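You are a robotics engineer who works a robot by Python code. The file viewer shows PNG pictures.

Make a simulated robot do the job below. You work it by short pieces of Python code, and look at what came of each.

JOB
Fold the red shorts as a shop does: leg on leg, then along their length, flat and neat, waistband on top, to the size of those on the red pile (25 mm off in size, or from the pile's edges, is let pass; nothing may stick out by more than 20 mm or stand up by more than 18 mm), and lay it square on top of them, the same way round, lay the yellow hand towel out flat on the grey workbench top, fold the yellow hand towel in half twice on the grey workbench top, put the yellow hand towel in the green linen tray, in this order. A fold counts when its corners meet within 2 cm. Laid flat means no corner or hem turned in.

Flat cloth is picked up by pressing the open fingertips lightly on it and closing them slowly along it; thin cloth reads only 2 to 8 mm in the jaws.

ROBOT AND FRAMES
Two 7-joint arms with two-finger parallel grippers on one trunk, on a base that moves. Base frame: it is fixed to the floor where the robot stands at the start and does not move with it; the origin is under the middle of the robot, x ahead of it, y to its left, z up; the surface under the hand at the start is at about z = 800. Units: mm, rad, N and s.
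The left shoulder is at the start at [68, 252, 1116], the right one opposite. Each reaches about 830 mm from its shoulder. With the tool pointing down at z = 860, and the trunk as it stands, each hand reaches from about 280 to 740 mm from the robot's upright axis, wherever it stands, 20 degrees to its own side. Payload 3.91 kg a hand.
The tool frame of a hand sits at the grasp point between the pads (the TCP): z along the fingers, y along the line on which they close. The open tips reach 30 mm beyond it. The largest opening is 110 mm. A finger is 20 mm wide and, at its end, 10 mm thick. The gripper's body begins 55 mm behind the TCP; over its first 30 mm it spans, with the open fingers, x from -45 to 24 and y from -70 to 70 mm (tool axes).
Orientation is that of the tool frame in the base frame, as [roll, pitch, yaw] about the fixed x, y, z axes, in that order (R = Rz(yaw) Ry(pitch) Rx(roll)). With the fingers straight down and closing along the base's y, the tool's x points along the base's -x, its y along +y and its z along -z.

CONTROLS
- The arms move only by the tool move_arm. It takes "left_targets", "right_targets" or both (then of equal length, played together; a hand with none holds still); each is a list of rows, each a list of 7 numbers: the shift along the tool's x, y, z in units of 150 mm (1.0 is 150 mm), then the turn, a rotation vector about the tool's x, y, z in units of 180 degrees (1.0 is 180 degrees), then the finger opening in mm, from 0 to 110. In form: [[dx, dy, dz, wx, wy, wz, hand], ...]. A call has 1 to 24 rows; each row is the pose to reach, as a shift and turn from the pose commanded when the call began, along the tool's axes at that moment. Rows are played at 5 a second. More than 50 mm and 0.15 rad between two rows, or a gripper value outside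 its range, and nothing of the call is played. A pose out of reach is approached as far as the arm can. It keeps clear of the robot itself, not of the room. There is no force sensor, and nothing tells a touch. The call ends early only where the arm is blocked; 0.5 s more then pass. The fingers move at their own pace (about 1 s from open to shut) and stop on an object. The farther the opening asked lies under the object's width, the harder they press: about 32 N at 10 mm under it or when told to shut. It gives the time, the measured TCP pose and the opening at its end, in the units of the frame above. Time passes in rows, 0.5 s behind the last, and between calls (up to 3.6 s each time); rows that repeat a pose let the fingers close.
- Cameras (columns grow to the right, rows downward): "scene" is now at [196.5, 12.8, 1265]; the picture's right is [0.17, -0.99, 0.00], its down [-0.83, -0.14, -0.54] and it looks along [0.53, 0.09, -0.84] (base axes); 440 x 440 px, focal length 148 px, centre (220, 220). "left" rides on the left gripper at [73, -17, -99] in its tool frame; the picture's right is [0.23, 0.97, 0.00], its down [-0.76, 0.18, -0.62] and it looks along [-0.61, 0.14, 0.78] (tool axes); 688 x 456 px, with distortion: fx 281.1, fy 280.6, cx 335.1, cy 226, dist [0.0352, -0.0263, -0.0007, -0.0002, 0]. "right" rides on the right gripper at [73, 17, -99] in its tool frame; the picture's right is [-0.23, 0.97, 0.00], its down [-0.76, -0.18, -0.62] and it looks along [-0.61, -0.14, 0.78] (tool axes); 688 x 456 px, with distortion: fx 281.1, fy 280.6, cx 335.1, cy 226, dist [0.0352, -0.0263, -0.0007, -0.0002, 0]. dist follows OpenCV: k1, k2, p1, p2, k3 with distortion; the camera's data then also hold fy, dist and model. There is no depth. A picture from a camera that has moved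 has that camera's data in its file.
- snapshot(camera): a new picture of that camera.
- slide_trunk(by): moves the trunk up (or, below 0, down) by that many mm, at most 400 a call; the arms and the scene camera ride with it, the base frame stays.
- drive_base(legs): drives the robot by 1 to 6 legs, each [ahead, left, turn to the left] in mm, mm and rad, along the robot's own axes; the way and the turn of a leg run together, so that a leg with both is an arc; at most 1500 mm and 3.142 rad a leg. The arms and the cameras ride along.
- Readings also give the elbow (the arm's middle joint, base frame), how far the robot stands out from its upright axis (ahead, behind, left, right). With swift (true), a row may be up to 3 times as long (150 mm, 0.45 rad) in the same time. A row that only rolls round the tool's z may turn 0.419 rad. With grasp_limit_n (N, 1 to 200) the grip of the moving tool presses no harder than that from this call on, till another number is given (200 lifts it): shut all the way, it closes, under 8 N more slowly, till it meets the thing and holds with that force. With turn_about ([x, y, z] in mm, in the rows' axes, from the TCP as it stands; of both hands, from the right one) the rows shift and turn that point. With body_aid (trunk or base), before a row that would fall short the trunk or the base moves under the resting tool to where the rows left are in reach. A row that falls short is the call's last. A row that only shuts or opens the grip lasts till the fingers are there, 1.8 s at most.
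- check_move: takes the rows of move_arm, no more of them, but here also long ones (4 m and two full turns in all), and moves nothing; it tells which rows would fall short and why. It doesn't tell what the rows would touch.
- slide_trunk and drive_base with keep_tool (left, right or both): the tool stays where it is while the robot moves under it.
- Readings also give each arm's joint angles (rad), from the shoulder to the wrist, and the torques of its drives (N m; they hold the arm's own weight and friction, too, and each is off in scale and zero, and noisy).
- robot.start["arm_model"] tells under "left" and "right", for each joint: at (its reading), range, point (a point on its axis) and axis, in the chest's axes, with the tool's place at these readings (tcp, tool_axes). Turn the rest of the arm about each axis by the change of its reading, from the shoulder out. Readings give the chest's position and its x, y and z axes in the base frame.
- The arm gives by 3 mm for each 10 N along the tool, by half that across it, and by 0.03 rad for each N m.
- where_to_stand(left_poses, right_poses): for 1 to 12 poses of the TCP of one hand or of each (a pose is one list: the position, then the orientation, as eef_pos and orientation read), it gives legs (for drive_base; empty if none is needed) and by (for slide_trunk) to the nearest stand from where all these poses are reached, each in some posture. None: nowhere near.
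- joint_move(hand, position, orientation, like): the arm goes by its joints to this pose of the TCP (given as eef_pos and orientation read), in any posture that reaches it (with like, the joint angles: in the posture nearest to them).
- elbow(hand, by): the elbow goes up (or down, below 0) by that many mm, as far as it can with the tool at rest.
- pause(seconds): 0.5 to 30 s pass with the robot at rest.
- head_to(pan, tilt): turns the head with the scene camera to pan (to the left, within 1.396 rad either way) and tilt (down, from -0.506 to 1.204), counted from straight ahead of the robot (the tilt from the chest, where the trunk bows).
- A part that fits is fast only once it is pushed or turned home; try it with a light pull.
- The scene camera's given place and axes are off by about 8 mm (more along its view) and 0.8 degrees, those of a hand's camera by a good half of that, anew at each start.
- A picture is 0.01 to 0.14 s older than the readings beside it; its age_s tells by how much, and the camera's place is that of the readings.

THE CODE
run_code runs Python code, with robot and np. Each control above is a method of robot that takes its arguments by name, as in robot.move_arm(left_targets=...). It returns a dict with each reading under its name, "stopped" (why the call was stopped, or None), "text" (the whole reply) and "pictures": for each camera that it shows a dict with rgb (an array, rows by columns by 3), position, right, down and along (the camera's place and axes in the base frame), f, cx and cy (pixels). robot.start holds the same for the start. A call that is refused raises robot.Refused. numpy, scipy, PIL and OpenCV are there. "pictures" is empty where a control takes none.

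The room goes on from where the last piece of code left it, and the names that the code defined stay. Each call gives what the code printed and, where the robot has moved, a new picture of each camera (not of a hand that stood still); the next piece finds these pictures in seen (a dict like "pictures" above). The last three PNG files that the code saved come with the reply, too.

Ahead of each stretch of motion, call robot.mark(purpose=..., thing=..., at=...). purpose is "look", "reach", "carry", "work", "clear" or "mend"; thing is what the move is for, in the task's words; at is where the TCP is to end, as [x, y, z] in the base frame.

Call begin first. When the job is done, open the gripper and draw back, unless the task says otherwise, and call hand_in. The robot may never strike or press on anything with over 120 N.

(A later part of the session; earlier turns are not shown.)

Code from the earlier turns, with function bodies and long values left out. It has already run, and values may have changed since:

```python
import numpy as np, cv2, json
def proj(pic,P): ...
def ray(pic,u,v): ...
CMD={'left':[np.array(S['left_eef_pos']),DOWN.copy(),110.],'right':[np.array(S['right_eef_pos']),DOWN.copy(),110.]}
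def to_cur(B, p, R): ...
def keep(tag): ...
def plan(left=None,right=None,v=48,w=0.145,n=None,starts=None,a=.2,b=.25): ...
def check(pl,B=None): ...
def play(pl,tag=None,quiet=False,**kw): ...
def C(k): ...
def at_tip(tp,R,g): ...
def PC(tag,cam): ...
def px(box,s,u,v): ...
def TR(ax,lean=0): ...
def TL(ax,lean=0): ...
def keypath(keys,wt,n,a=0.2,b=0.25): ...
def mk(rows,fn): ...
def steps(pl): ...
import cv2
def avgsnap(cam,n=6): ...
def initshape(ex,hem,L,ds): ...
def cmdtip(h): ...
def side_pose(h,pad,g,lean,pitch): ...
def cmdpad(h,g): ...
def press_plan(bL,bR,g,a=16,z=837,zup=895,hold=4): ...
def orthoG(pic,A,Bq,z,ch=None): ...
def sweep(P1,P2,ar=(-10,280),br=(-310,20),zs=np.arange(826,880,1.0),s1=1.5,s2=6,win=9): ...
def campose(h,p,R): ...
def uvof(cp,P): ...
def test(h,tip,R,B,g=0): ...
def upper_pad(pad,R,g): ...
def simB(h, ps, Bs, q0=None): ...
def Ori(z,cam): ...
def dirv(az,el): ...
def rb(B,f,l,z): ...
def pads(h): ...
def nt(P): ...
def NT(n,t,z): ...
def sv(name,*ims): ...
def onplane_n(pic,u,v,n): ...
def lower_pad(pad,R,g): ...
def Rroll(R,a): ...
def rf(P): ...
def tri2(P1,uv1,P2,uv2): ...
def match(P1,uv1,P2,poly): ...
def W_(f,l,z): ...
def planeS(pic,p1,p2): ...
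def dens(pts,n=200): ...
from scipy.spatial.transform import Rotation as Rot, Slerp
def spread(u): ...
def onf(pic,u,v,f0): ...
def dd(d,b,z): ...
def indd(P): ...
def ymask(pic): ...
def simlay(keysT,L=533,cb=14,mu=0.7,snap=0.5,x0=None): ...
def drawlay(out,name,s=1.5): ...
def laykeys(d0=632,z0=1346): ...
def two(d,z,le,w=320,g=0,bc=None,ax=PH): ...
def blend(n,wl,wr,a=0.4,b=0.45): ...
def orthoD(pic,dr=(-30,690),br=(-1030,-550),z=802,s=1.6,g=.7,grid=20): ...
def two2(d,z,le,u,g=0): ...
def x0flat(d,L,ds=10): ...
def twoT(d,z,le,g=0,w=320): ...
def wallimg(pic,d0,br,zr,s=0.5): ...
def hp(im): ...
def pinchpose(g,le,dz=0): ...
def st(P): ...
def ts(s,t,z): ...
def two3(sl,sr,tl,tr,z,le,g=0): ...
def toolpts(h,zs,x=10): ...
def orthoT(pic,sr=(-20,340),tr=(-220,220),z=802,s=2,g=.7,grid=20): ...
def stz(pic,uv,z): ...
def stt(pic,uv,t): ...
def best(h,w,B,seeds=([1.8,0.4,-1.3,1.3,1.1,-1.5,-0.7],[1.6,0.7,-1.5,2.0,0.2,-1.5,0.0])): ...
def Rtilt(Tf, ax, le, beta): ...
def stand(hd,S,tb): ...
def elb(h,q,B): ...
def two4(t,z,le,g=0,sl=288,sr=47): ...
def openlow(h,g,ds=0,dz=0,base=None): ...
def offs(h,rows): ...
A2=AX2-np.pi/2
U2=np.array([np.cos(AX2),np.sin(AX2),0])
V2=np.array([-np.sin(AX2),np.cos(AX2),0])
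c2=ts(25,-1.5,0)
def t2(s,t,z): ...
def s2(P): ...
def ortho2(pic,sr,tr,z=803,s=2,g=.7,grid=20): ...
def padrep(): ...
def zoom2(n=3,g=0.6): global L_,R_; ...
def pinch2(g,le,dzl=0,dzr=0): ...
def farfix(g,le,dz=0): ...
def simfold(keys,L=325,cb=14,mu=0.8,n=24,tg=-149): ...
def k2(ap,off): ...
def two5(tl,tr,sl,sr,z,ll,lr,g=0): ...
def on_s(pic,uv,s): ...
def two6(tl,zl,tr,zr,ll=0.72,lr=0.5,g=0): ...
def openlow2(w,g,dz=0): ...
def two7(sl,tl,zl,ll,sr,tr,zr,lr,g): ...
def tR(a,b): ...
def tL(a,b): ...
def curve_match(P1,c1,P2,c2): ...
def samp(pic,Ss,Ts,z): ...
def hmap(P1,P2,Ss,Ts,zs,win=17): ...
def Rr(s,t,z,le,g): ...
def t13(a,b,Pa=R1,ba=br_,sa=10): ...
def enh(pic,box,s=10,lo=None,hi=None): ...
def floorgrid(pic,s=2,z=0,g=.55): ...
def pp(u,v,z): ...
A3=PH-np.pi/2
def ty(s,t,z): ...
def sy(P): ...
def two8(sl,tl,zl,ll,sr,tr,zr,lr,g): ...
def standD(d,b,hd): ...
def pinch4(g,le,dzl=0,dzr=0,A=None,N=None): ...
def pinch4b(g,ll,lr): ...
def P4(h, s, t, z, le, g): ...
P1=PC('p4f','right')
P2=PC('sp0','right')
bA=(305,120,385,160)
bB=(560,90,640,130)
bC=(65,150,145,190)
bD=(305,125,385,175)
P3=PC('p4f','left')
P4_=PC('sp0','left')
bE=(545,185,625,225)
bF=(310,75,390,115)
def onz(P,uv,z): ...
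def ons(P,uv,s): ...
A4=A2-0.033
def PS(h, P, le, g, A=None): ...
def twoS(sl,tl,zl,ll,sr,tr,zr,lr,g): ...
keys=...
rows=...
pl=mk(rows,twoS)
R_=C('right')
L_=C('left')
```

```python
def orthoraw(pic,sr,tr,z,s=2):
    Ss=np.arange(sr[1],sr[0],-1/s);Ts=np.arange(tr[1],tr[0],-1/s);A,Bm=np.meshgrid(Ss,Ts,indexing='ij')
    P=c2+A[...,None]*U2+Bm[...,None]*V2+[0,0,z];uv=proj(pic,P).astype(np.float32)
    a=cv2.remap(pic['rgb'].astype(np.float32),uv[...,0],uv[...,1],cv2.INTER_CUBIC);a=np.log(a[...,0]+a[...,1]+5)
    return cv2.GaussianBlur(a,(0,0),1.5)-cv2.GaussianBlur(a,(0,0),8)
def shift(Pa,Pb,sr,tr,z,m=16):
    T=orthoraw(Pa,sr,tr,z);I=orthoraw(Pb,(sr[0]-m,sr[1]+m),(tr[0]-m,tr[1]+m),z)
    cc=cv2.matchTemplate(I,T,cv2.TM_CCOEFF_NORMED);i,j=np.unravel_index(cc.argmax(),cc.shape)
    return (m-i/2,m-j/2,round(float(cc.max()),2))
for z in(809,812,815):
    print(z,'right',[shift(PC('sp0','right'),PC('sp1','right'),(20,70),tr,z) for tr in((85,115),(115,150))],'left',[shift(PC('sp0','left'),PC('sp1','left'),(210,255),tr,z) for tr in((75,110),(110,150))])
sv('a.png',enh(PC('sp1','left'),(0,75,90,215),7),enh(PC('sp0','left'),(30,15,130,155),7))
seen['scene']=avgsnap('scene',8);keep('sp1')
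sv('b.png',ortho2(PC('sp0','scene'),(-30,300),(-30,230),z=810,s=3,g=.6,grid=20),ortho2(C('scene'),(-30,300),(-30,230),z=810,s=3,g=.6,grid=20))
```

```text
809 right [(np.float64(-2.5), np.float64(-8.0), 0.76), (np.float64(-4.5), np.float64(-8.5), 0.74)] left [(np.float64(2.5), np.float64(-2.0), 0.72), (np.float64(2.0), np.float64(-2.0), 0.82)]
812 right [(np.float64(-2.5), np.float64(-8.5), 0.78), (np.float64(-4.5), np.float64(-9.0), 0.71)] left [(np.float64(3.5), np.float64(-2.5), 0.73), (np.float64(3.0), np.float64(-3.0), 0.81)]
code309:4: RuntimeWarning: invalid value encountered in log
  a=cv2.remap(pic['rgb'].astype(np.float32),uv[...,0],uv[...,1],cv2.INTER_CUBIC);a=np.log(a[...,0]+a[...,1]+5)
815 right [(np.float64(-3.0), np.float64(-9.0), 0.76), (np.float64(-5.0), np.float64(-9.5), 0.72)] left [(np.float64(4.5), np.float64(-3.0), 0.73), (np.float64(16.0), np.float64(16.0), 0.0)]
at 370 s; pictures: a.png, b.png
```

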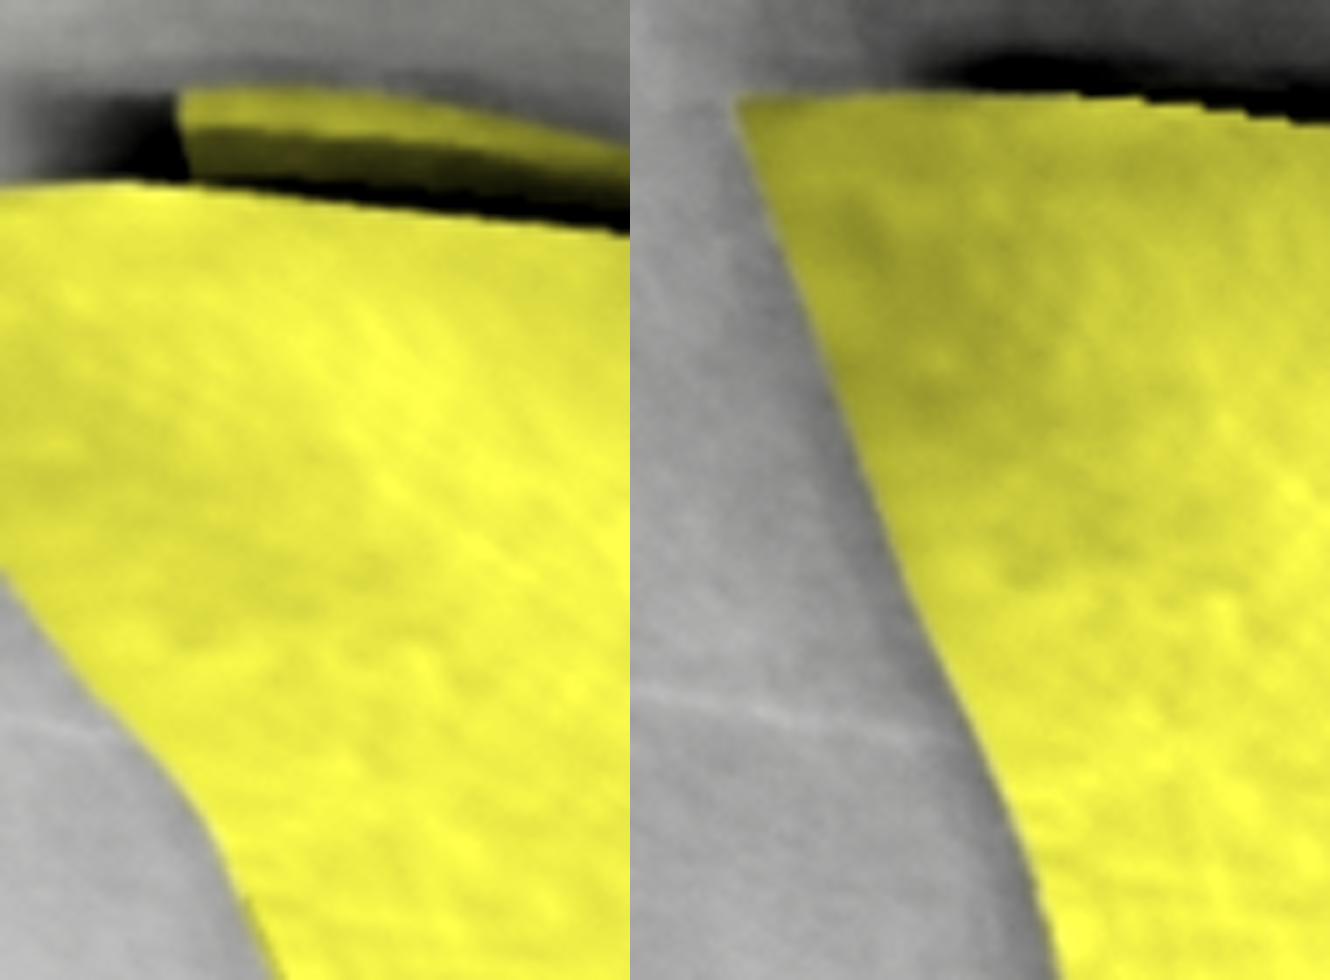

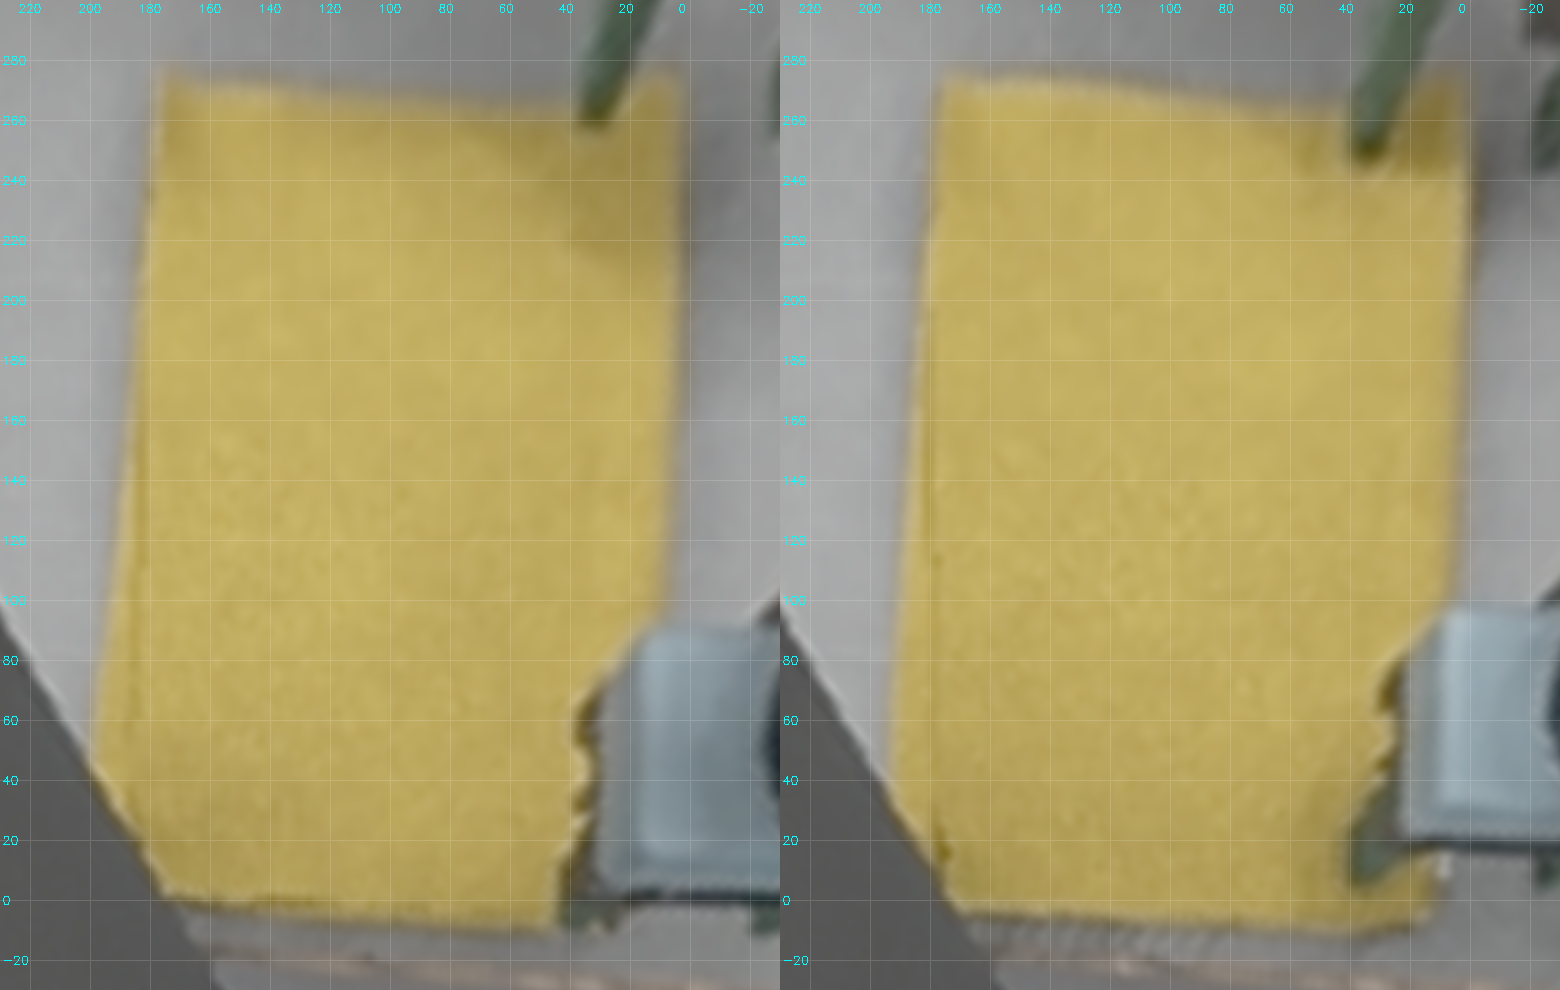

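```python
rows=[(252,34,813,-0.03,16,32.5,818,-0.03,50),(252,34,812,-0.04,16,34.5,823,-0.04,48),(252,34,811,-0.05,17,39.5,823,-0.05,46),(252,34,808,-0.06,17,41,816,-0.06,44),(252,34,804,-0.07,17,41,807,-0.07,44),(252,34,801.5,-0.07,17,41,801.5,-0.075,44),(252,34,801,-0.07,17,41,800.5,-0.08,44)]
for g,le in((40,.075),(36,.08),(32,.09),(28,.10),(24,.11),(20,.12),(20,.12)): rows.append((252,34,801,-le,17,41,800.5,-le-0.015,g))
pl=mk(rows,twoS);steps(pl)
robot.mark(purpose='reach',thing='folded yellow hand towel, by its spine',at=[float(x) for x in pl['right'][-1][0]])
r=play(pl,tag='sp2');padrep();zoom2(6);keep('sp2')
sv('b.png',np.vstack([ortho2(L_,(215,300),(-30,170),z=810,s=5,g=.6,grid=10),ortho2(R_,(-25,60),(-30,170),z=809,s=5,g=.6,grid=10)]))
```

```text
left rows 14 max step 4.2 mm 0.010 rad
right rows 14 max step 9.2 mm 0.010 rad
t 373.5 stopped None
left pos [ 575.2 -266.   832.1] err [-0.1 -3.7  2.5] gap 20.8 q [1.8, 0.74, -1.53, 1.66, 1.4, -1.57, -1.22]
right pos [ 343.4 -301.3  833.3] err [ 0.5 -3.1  4.4] gap 20.3 q [1.83, 0.16, -1.65, 1.74, 1.44, -1.42, 0.58]
left [[251.8, 30.4, 803.4], [251.0, 9.8, 801.1]] [ 1.2 -3.4  4. ] [-0.01 -0.02 -0.01]
right [[16.9, 38.1, 805.0], [16.4, 18.0, 802.2]] [ 0.2 -3.4  1.4] [ 0.   -0.    0.01]
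at 374 s; pictures: scene, right, left, a.png, b.png
```

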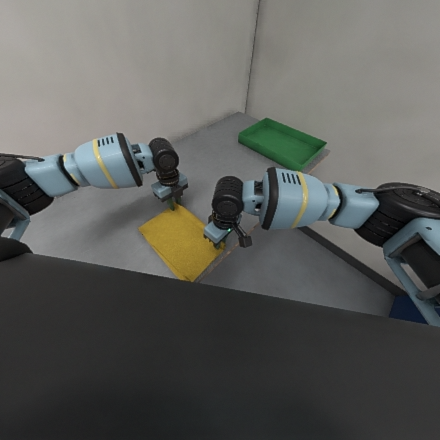

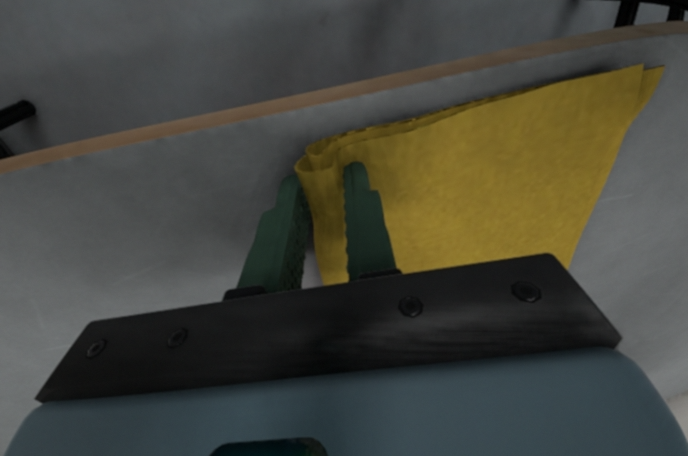

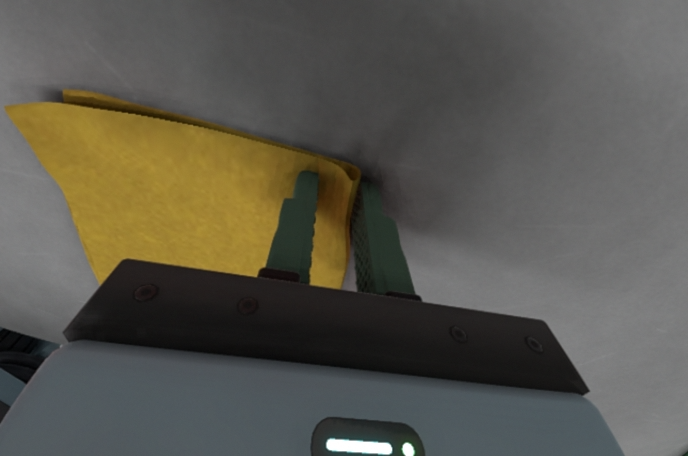

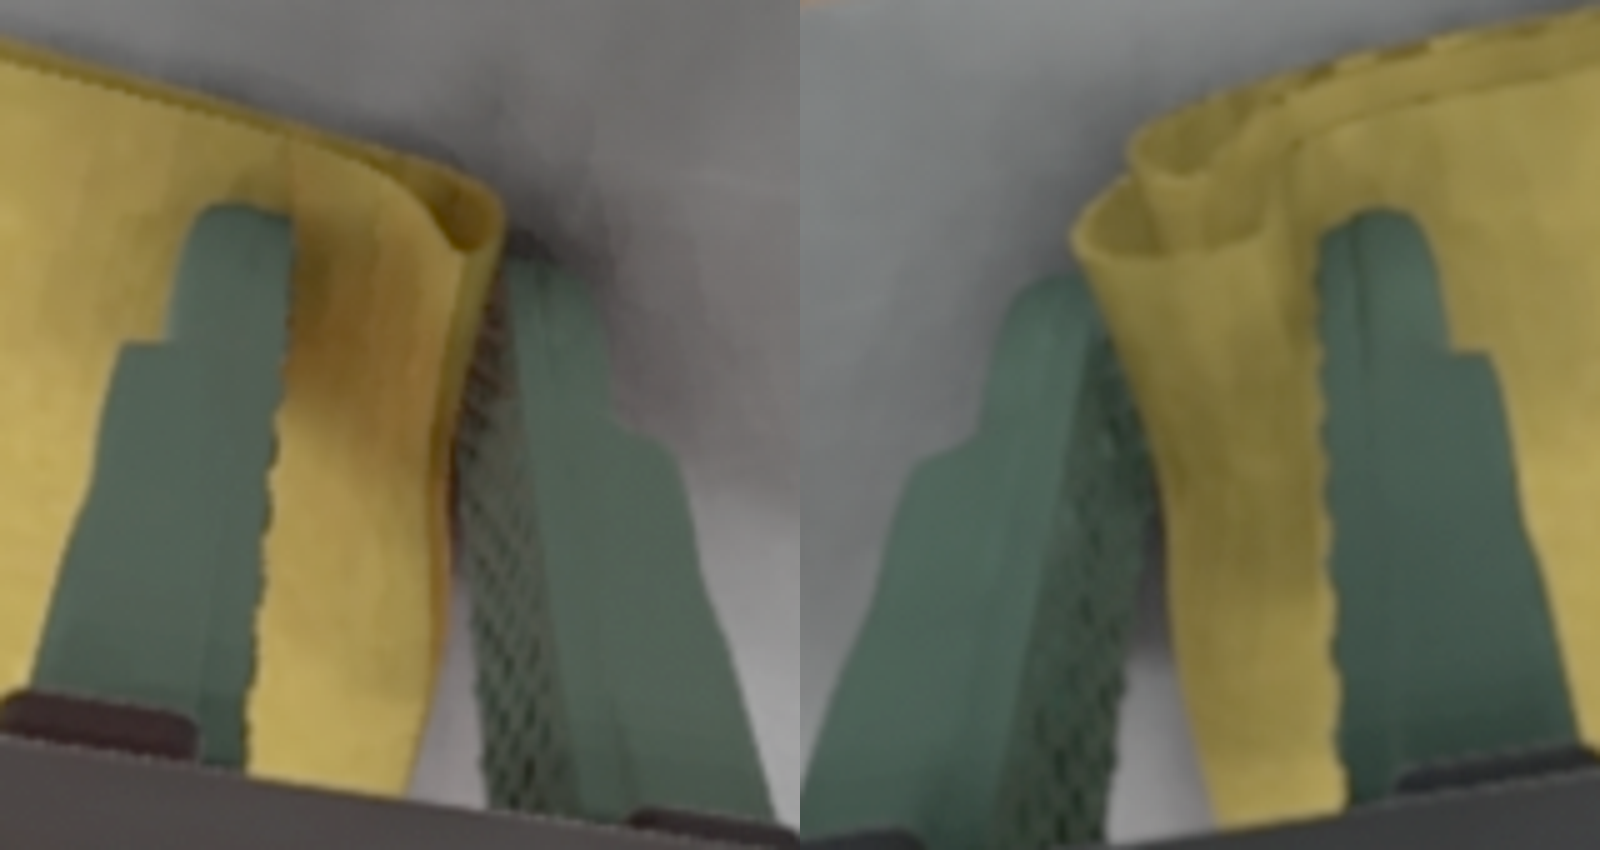

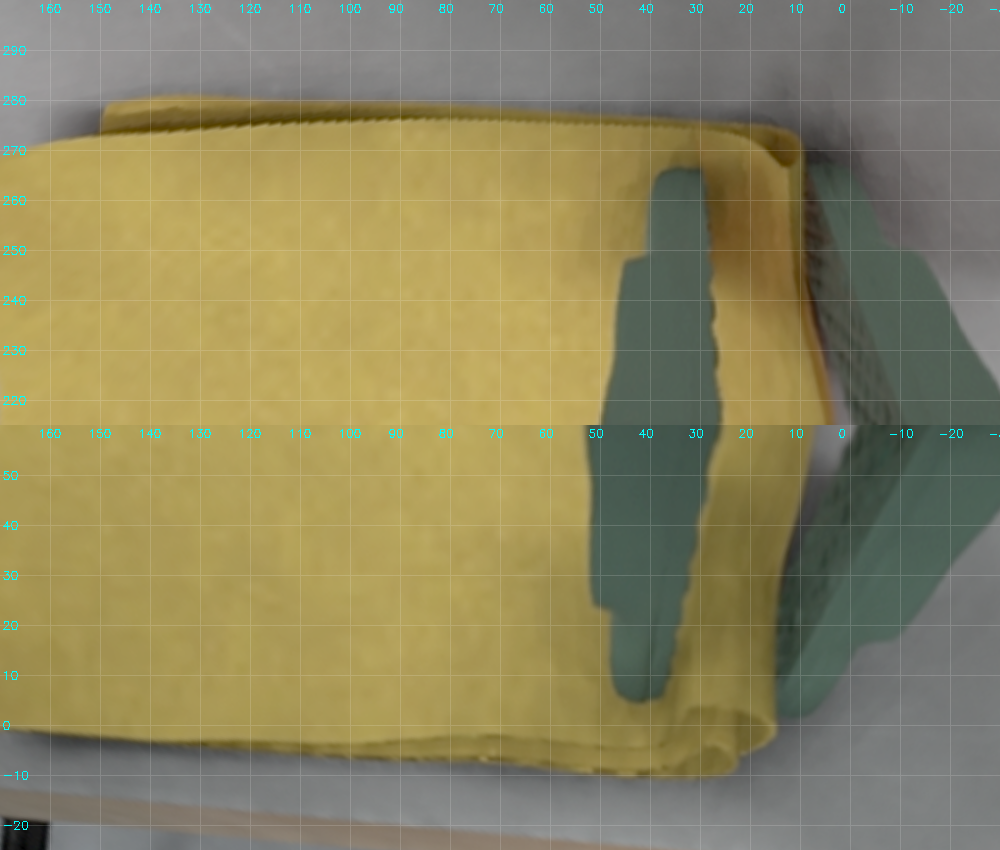

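```python
Pa=PC('p4f','left');Pb=PC('sp2','left');Pc=PC('sp1','left');Pd=PC('sp0','left')
ba=(330,140,430,230);bb=(0,75,100,165)
sv('a.png',enh(Pa,ba,8),enh(Pb,bb,8))
print(s2(Pa['position']),s2(Pb['position']),s2(Pc['position']))
```

```text
[335.  215.5 964.3] [329.2  20.1 935.3] [331.1  20.4 945. ]
at 374 s; pictures: a.png
```

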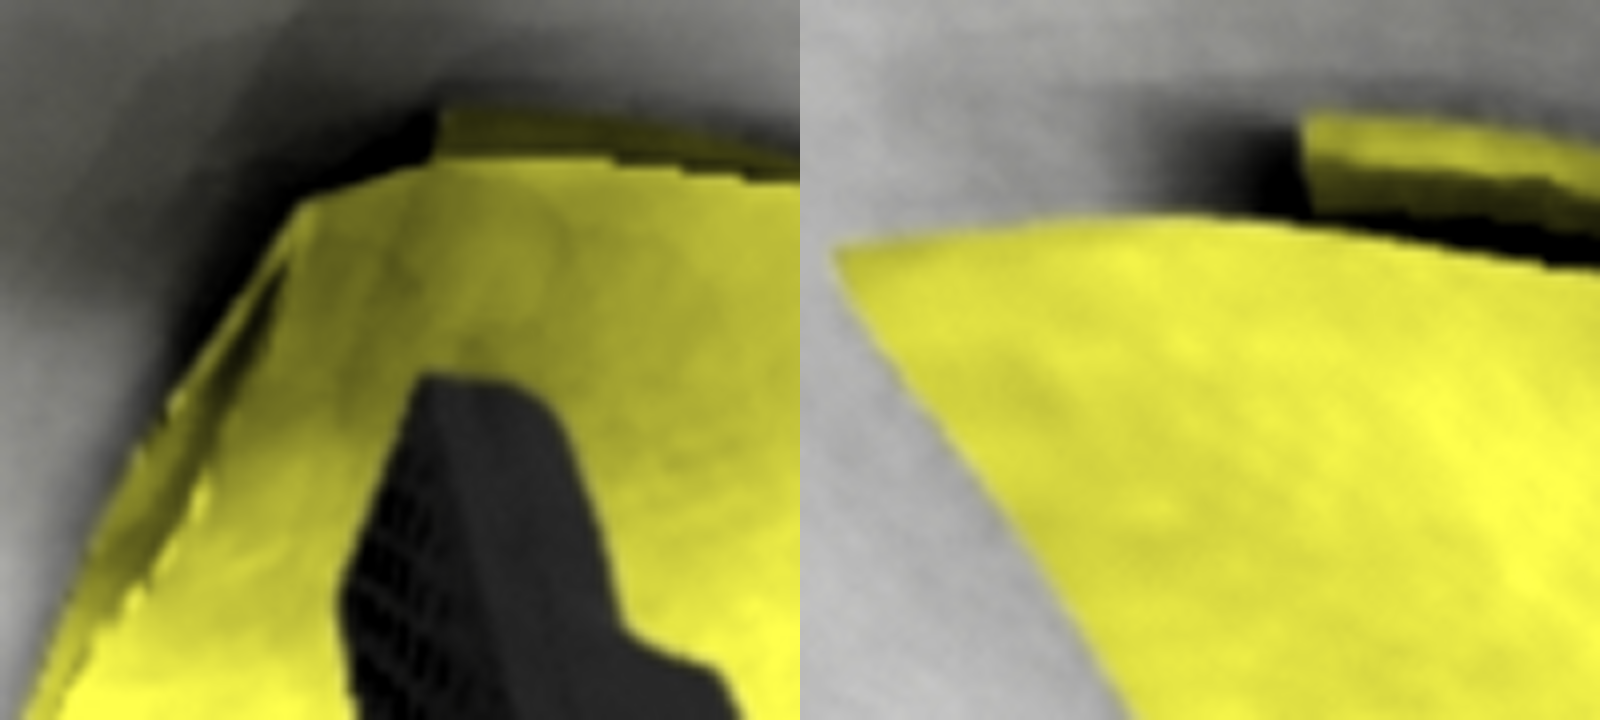

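```python
rows=[(252,34,801,-le,17,41,800.5,-le-0.02,g) for g,le in((16.5,.13),(13,.14),(9.5,.14),(5,.14),(0,.14),(0,.14),(0,.14))]
pl=mk(rows,twoS);steps(pl)
r=play(pl,tag='sp3');padrep();zoom2(6);keep('sp3')
sv('b.png',np.vstack([ortho2(L_,(215,300),(-30,200),z=810,s=5,g=.6,grid=10),ortho2(R_,(-25,60),(-30,200),z=809,s=5,g=.6,grid=10)]))
```

```text
left rows 7 max step 2.3 mm 0.010 rad
right rows 7 max step 2.2 mm 0.015 rad
t 375.3 stopped None
left pos [ 575.7 -259.3  833.7] err [ 1.5 -3.8  3.3] gap 7.1 q [1.8, 0.76, -1.53, 1.67, 1.41, -1.59, -1.22]
right pos [ 341.4 -294.4  834.6] err [-0.5 -2.8  4.9] gap 12.7 q [1.82, 0.16, -1.64, 1.75, 1.46, -1.42, 0.58]
left [[253.3, 30.9, 804.5], [253.0, 23.9, 803.5]] [ 0.4 -2.8  6. ] [-0.   -0.02 -0.  ]
right [[16.2, 42.2, 806.0], [15.9, 29.7, 804.0]] [ 1.2 -3.7  3.4] [ 0.   -0.01  0.01]
at 375 s; pictures: scene, right, left, a.png, b.png
```

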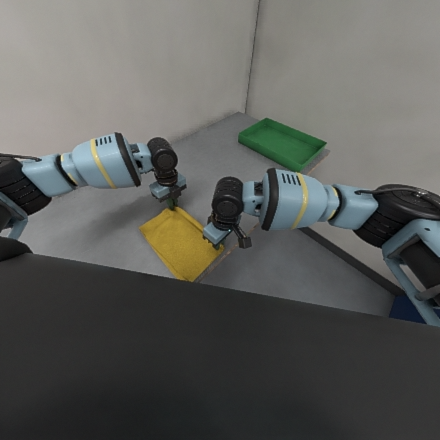

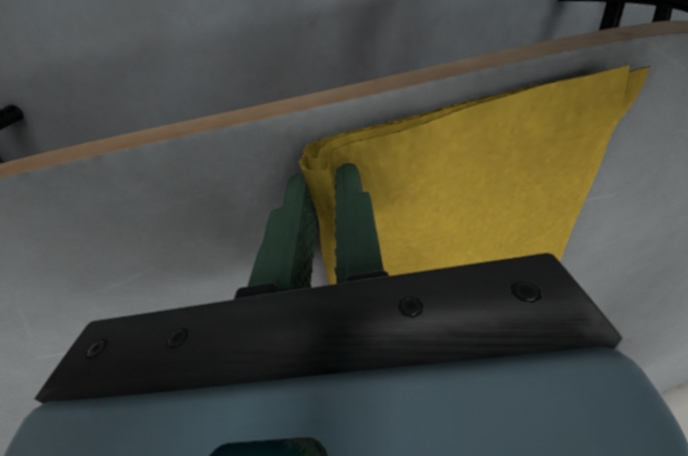

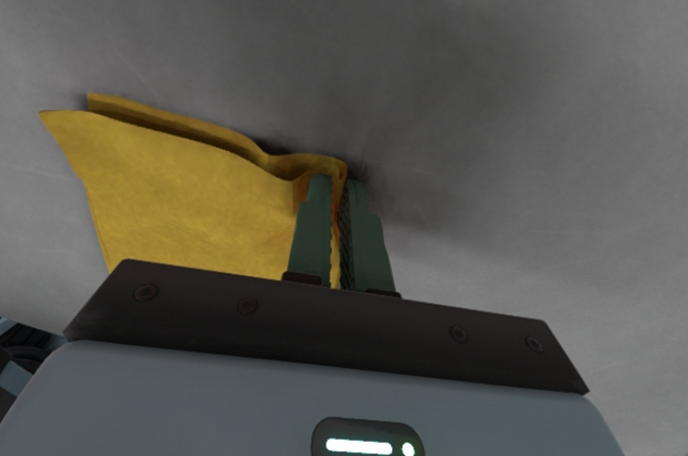

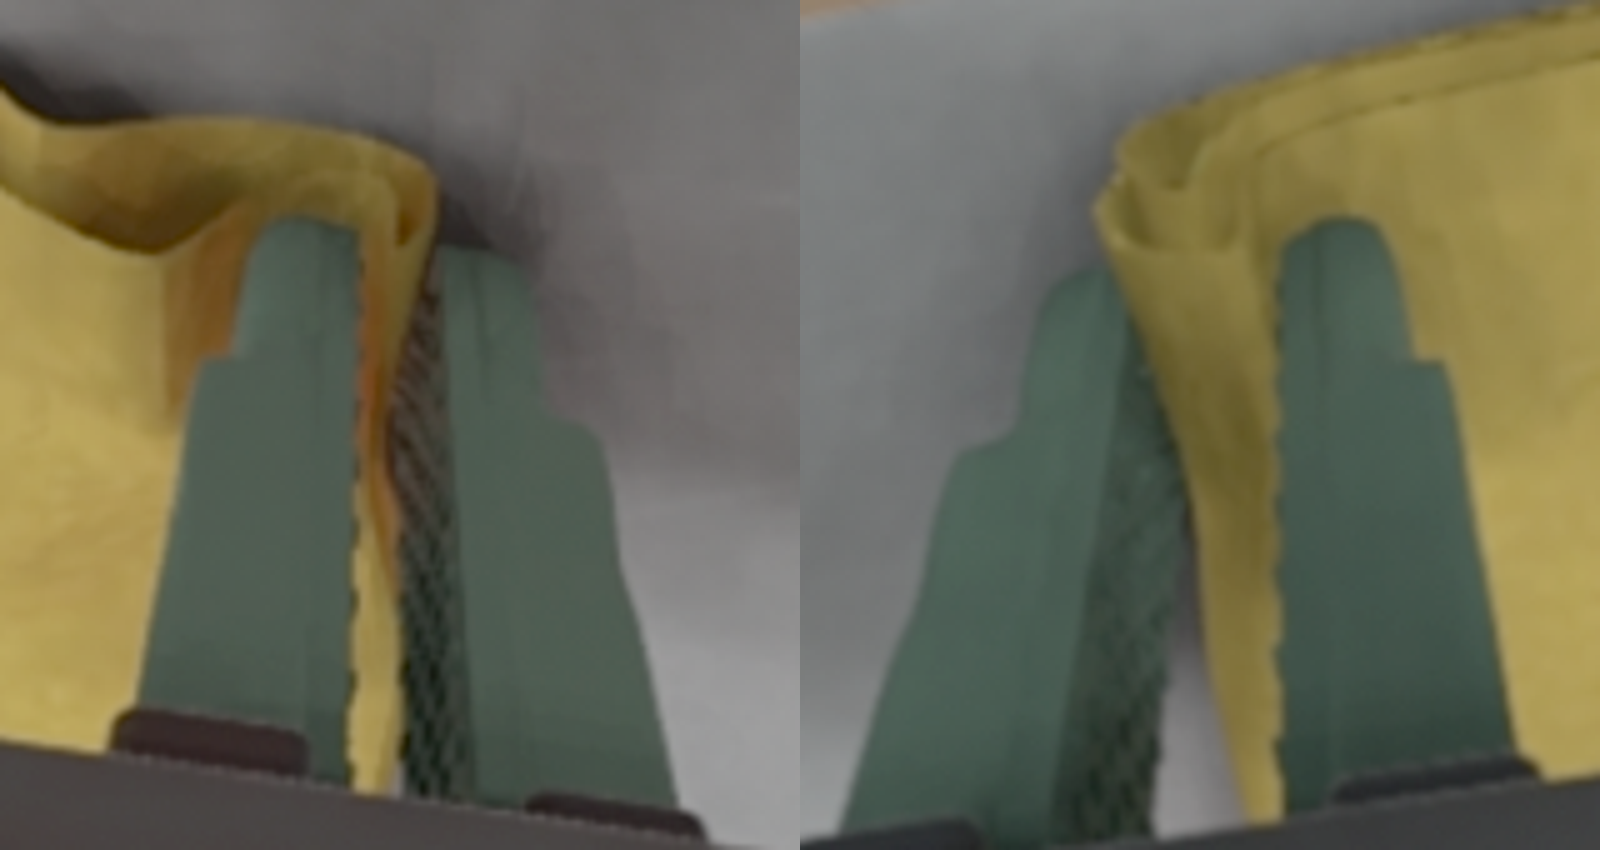

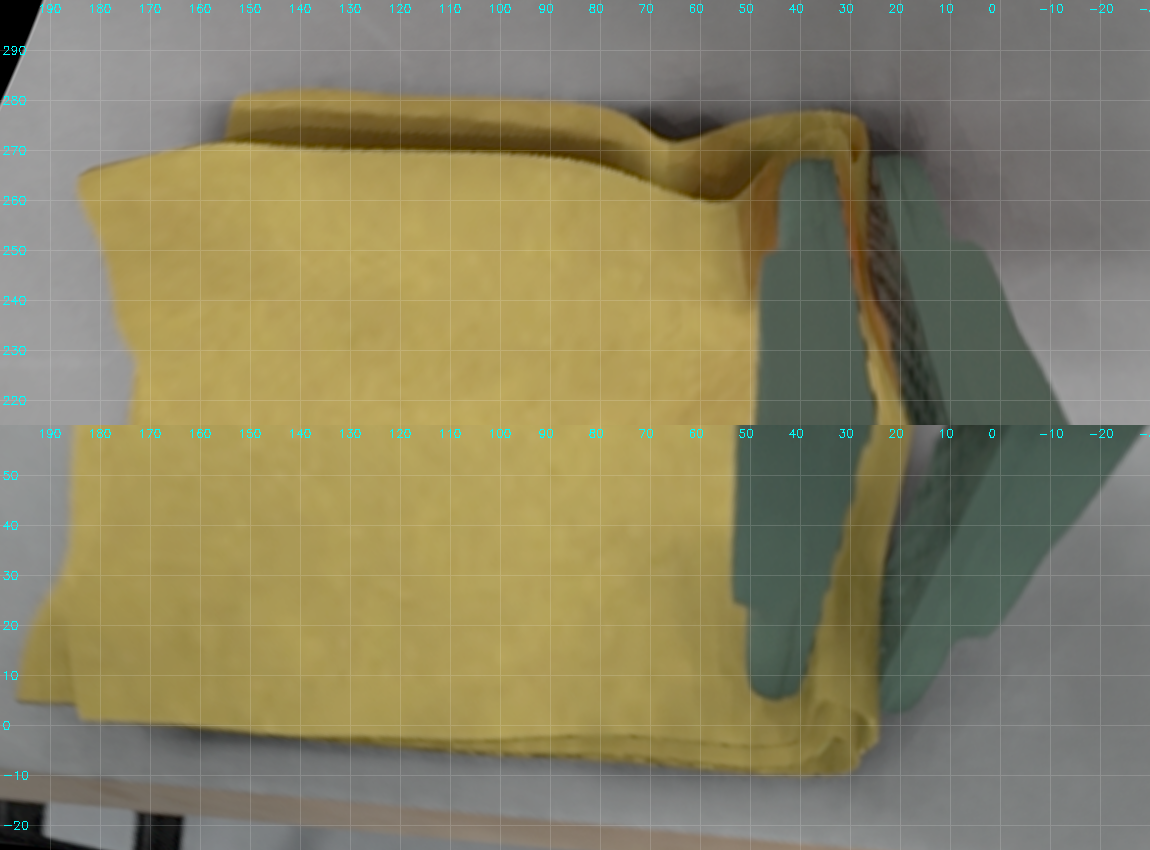

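```python
rows=[(252,34,803,-.14,17,41,803,-.16,0),(252,34,805.5,-.14,17,41,805.5,-.16,0),(252,34,808,-.14,17,41,808,-.16,0),(252,33,813,-.14,17,41,813,-.16,0),(252,32,819,-.14,17,41,819,-.16,0),(252,31,822,-.14,17,41,822,-.16,0)]
pl=mk(rows,twoS);steps(pl)
robot.mark(purpose='carry',thing='folded yellow hand towel',at=[float(x) for x in pl['right'][-1][0]])
r=play(pl,tag='sp4');padrep();zoom2(6);keep('sp4')
sv('b.png',enh(L_,(270,130,380,260),7),enh(R_,(280,120,390,250),7))
```

```text
left rows 6 max step 6.1 mm 0.000 rad
right rows 6 max step 6.0 mm 0.000 rad
t 377.0 stopped None
left pos [ 573.9 -258.8  850.6] err [-0.9 -0.4 -0.8] gap 4.5 q [1.83, 0.76, -1.52, 1.69, 1.43, -1.62, -1.21]
right pos [ 343.  -292.9  854.1] err [ 1.1 -1.3  2.9] gap 12.6 q [1.84, 0.16, -1.61, 1.77, 1.49, -1.45, 0.6]
left [[251.5, 30.5, 821.2], [251.4, 26.0, 820.6]] [0.8 1.  0.2] [-0.   -0.02 -0.  ]
right [[18.0, 43.4, 825.5], [17.7, 31.0, 823.5]] [ 1.2 -1.5 -2.7] [ 0.   -0.    0.01]
at 377 s; pictures: scene, right, left, a.png, b.png
```

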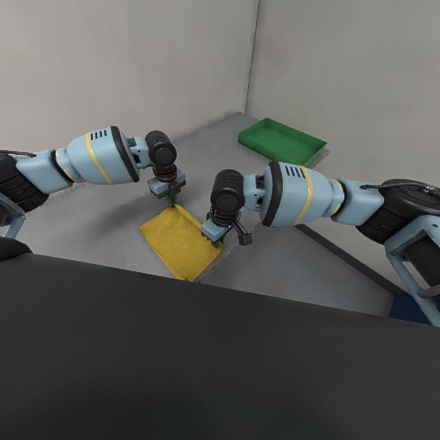

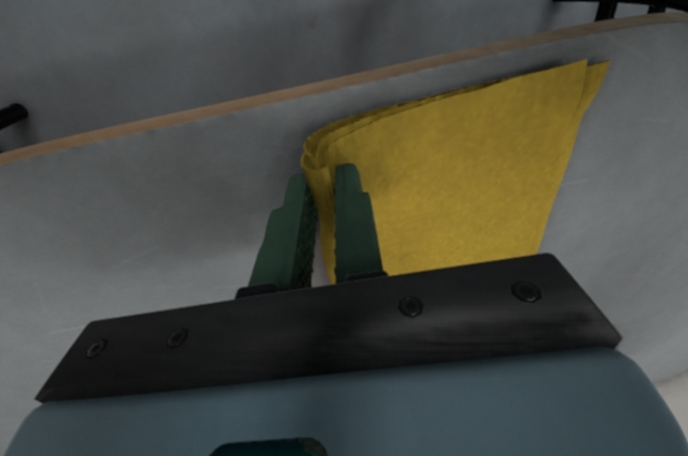

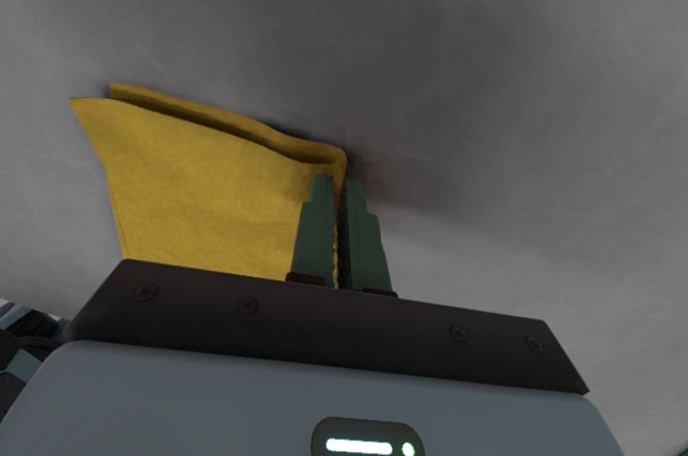

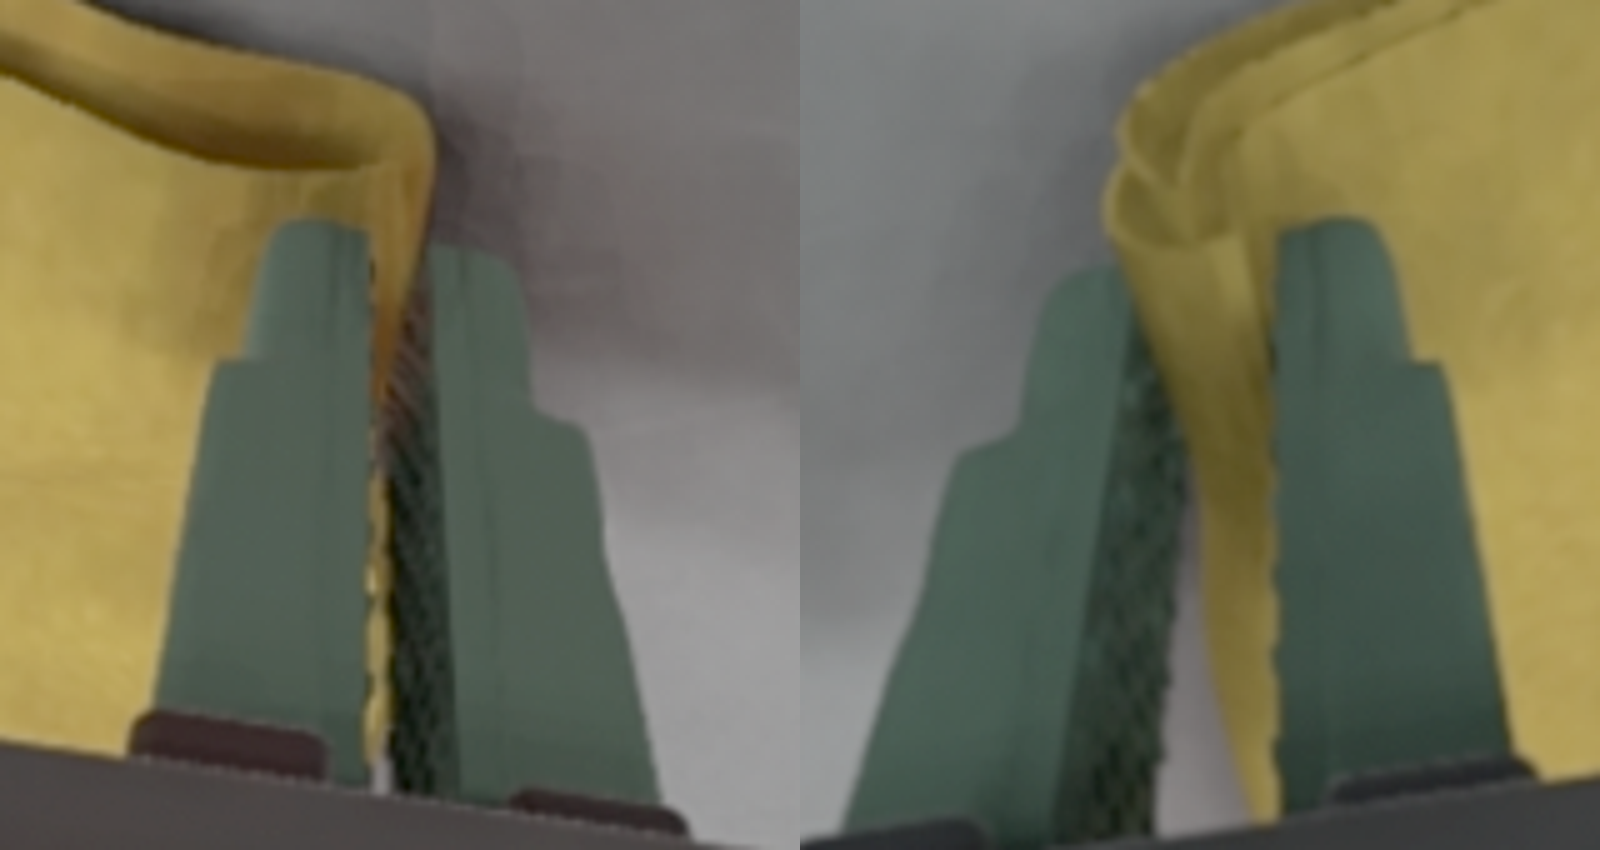

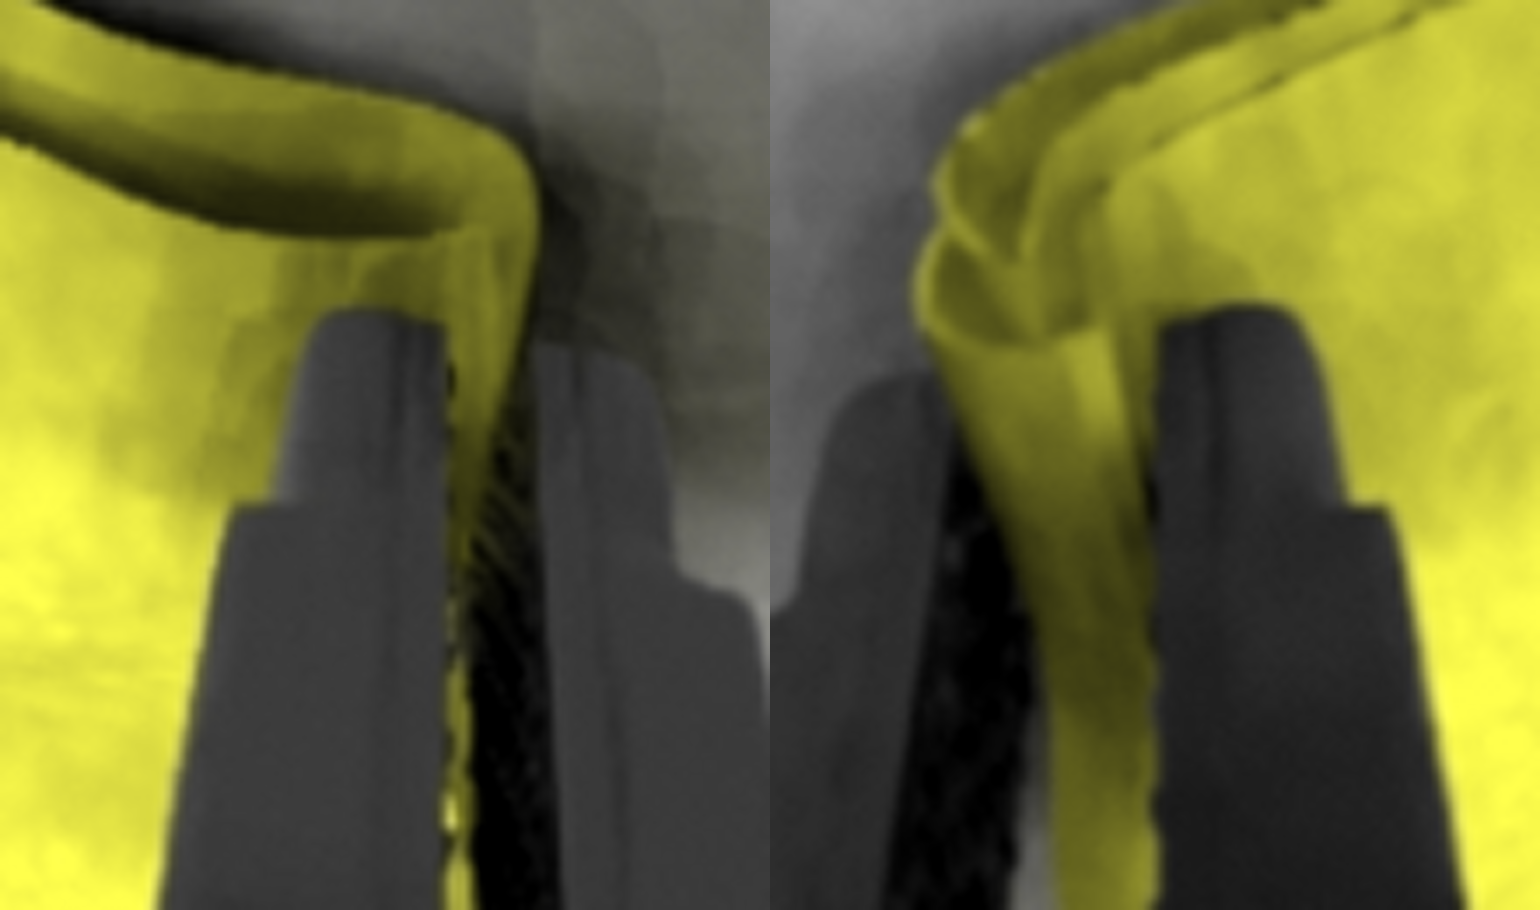

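```python
B1=standD(-225,-1085,-56.0)
def twoT(sl,tl,zl,ll,sr,tr,zr,lr,g): return PS('left',ty(sl,tl,zl),ll,g,A3),PS('right',ty(sr,tr,zr),lr,g,A3)
cw=twoT(254,172,1035,0.0,20,176,1036,0.0,0)
cw=[(*to_cur(B1,p,R),g) for p,R,g in cw]
print([s2(w[0]+30*w[1][:,2]) for w in cw],np.linalg.norm(cw[0][0]-cw[1][0]),np.linalg.norm(CMD['left'][0]-CMD['right'][0]))
mid=[]
for h,w in zip(('left','right'),cw):
    p0,R0,_=CMD[h];p=p0+(w[0]-p0)*np.array([0.12,0.12,0.45]);mid.append((p,Slerp([0,1],Rot.from_matrix([R0,w[1]]))(0.45).as_matrix(),0))
pl=plan(left=[mid[0],cw[0]],right=[mid[1],cw[1]],n=14);steps(pl);check(pl)
PLL=pl
robot.mark(purpose='carry',thing='folded yellow hand towel',at=[float(x) for x in cw[1][0]])
pl1=blend(7,mid[0],mid[1]);steps(pl1)
r=play(pl1,tag='sp5');padrep();zoom2(6);keep('sp5')
```

```text
[array([ 322.3,   35.8, 1035. ]), array([  89. ,   53.7, 1036. ])] 234.03632196733898 235.20785926704116
left rows 14 max step 20.9 mm 0.013 rad
right rows 14 max step 21.2 mm 0.015 rad
rows 14 | every row is in reach
left rows 7 max step 19.9 mm 0.013 rad
right rows 7 max step 20.1 mm 0.015 rad
t 378.8 stopped None
left pos [ 581.6 -256.1  946.8] err [-1.3 -0.5 -0.7] gap 4.5 q [1.98, 0.81, -1.43, 1.75, 1.55, -1.74, -1.21]
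right pos [ 349.8 -289.   948.8] err [-0.2 -1.3  0.9] gap 12.7 q [2.02, 0.11, -1.49, 1.79, 1.62, -1.59, 0.68]
left [[259.5, 30.0, 917.1], [259.3, 25.5, 916.7]] [ 0.8  2.9 -0.5] [ 0.   -0.01  0.  ]
right [[25.5, 43.9, 919.5], [25.0, 31.3, 918.3]] [-0.9  0.1 -1.4] [ 0.   -0.01  0.01]
at 379 s; pictures: scene, right, left, a.png
```

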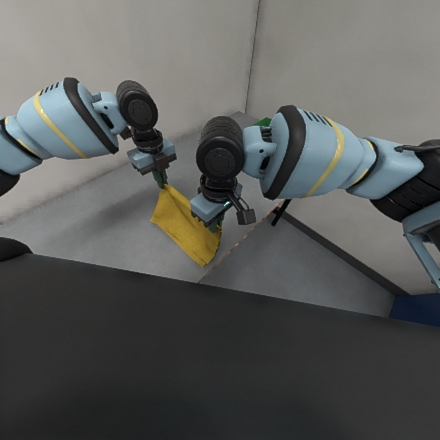

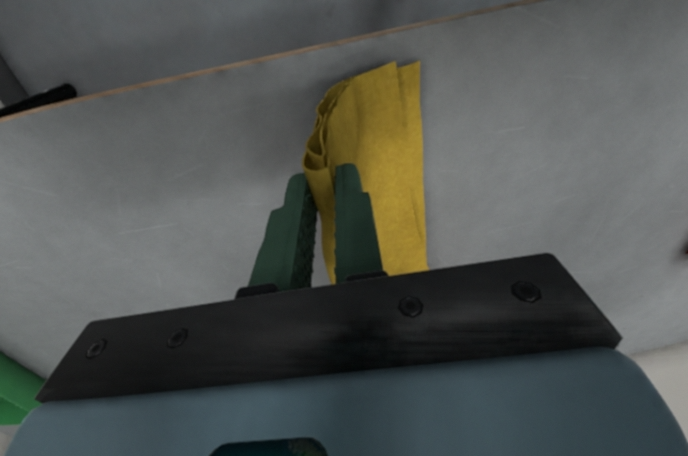

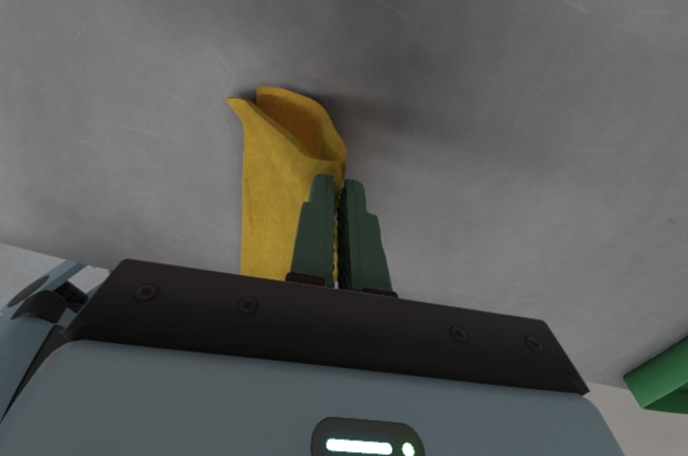

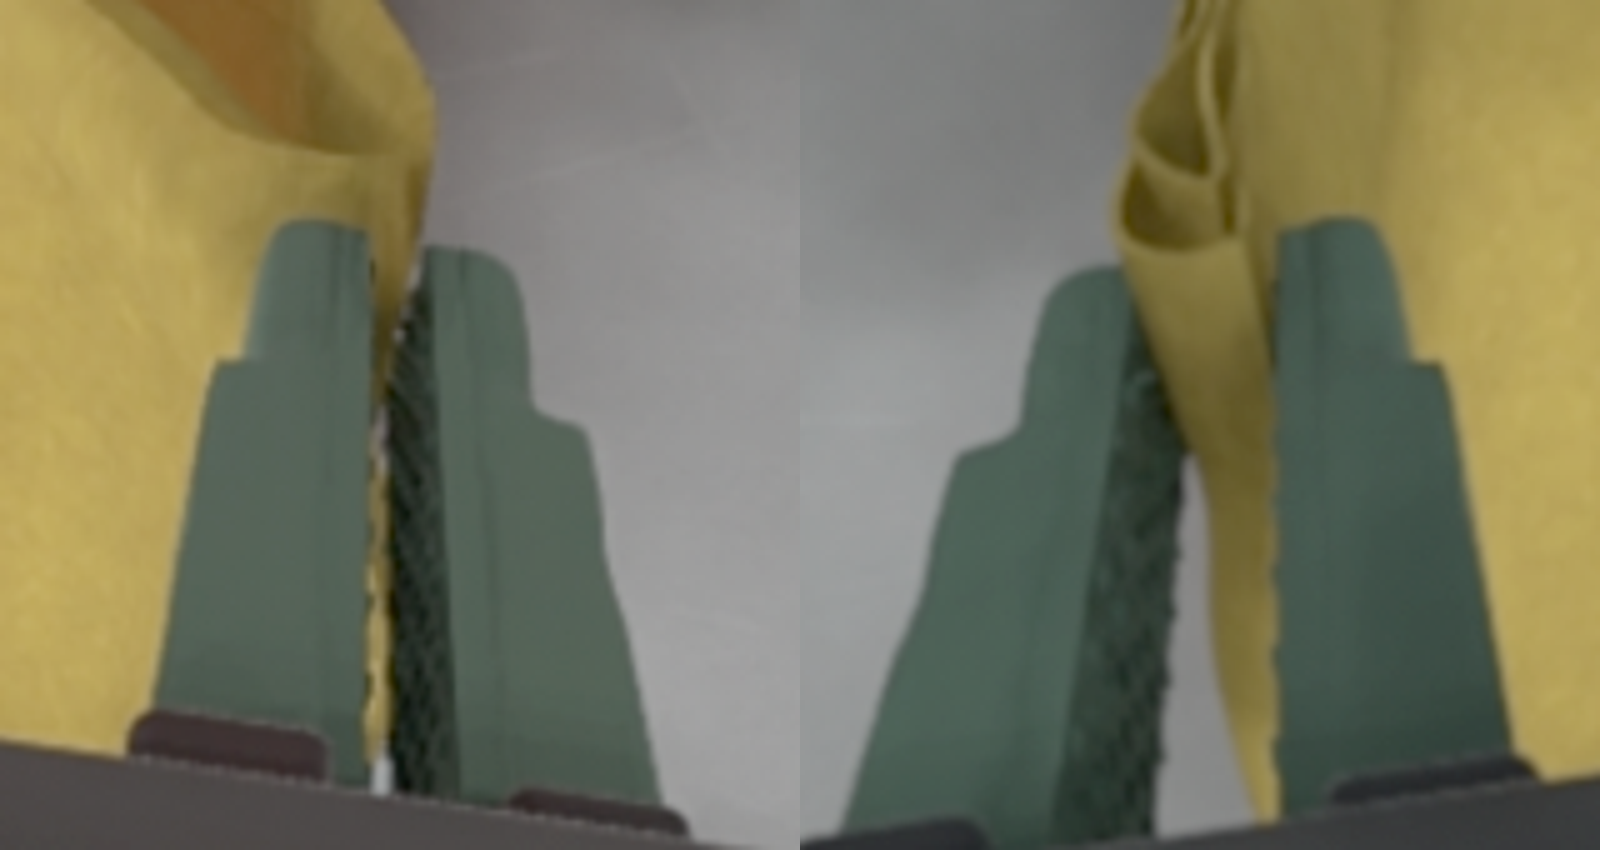

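```python
seen['scene']=avgsnap('scene',10);seen['right']=avgsnap('right',10);seen['left']=avgsnap('left',10);keep('sp5')
R_=C('right');S_=C('scene');L_=C('left')
bR=(295,50,435,190);bS=(140,175,235,275)
sv('a.png',enh(R_,bR,8))
sv('b.png',enh(S_,bS,11))
sv('c.png',enh(L_,(215,75,365,225),7))
```

```text
at 379 s; pictures: a.png, b.png, c.png
```

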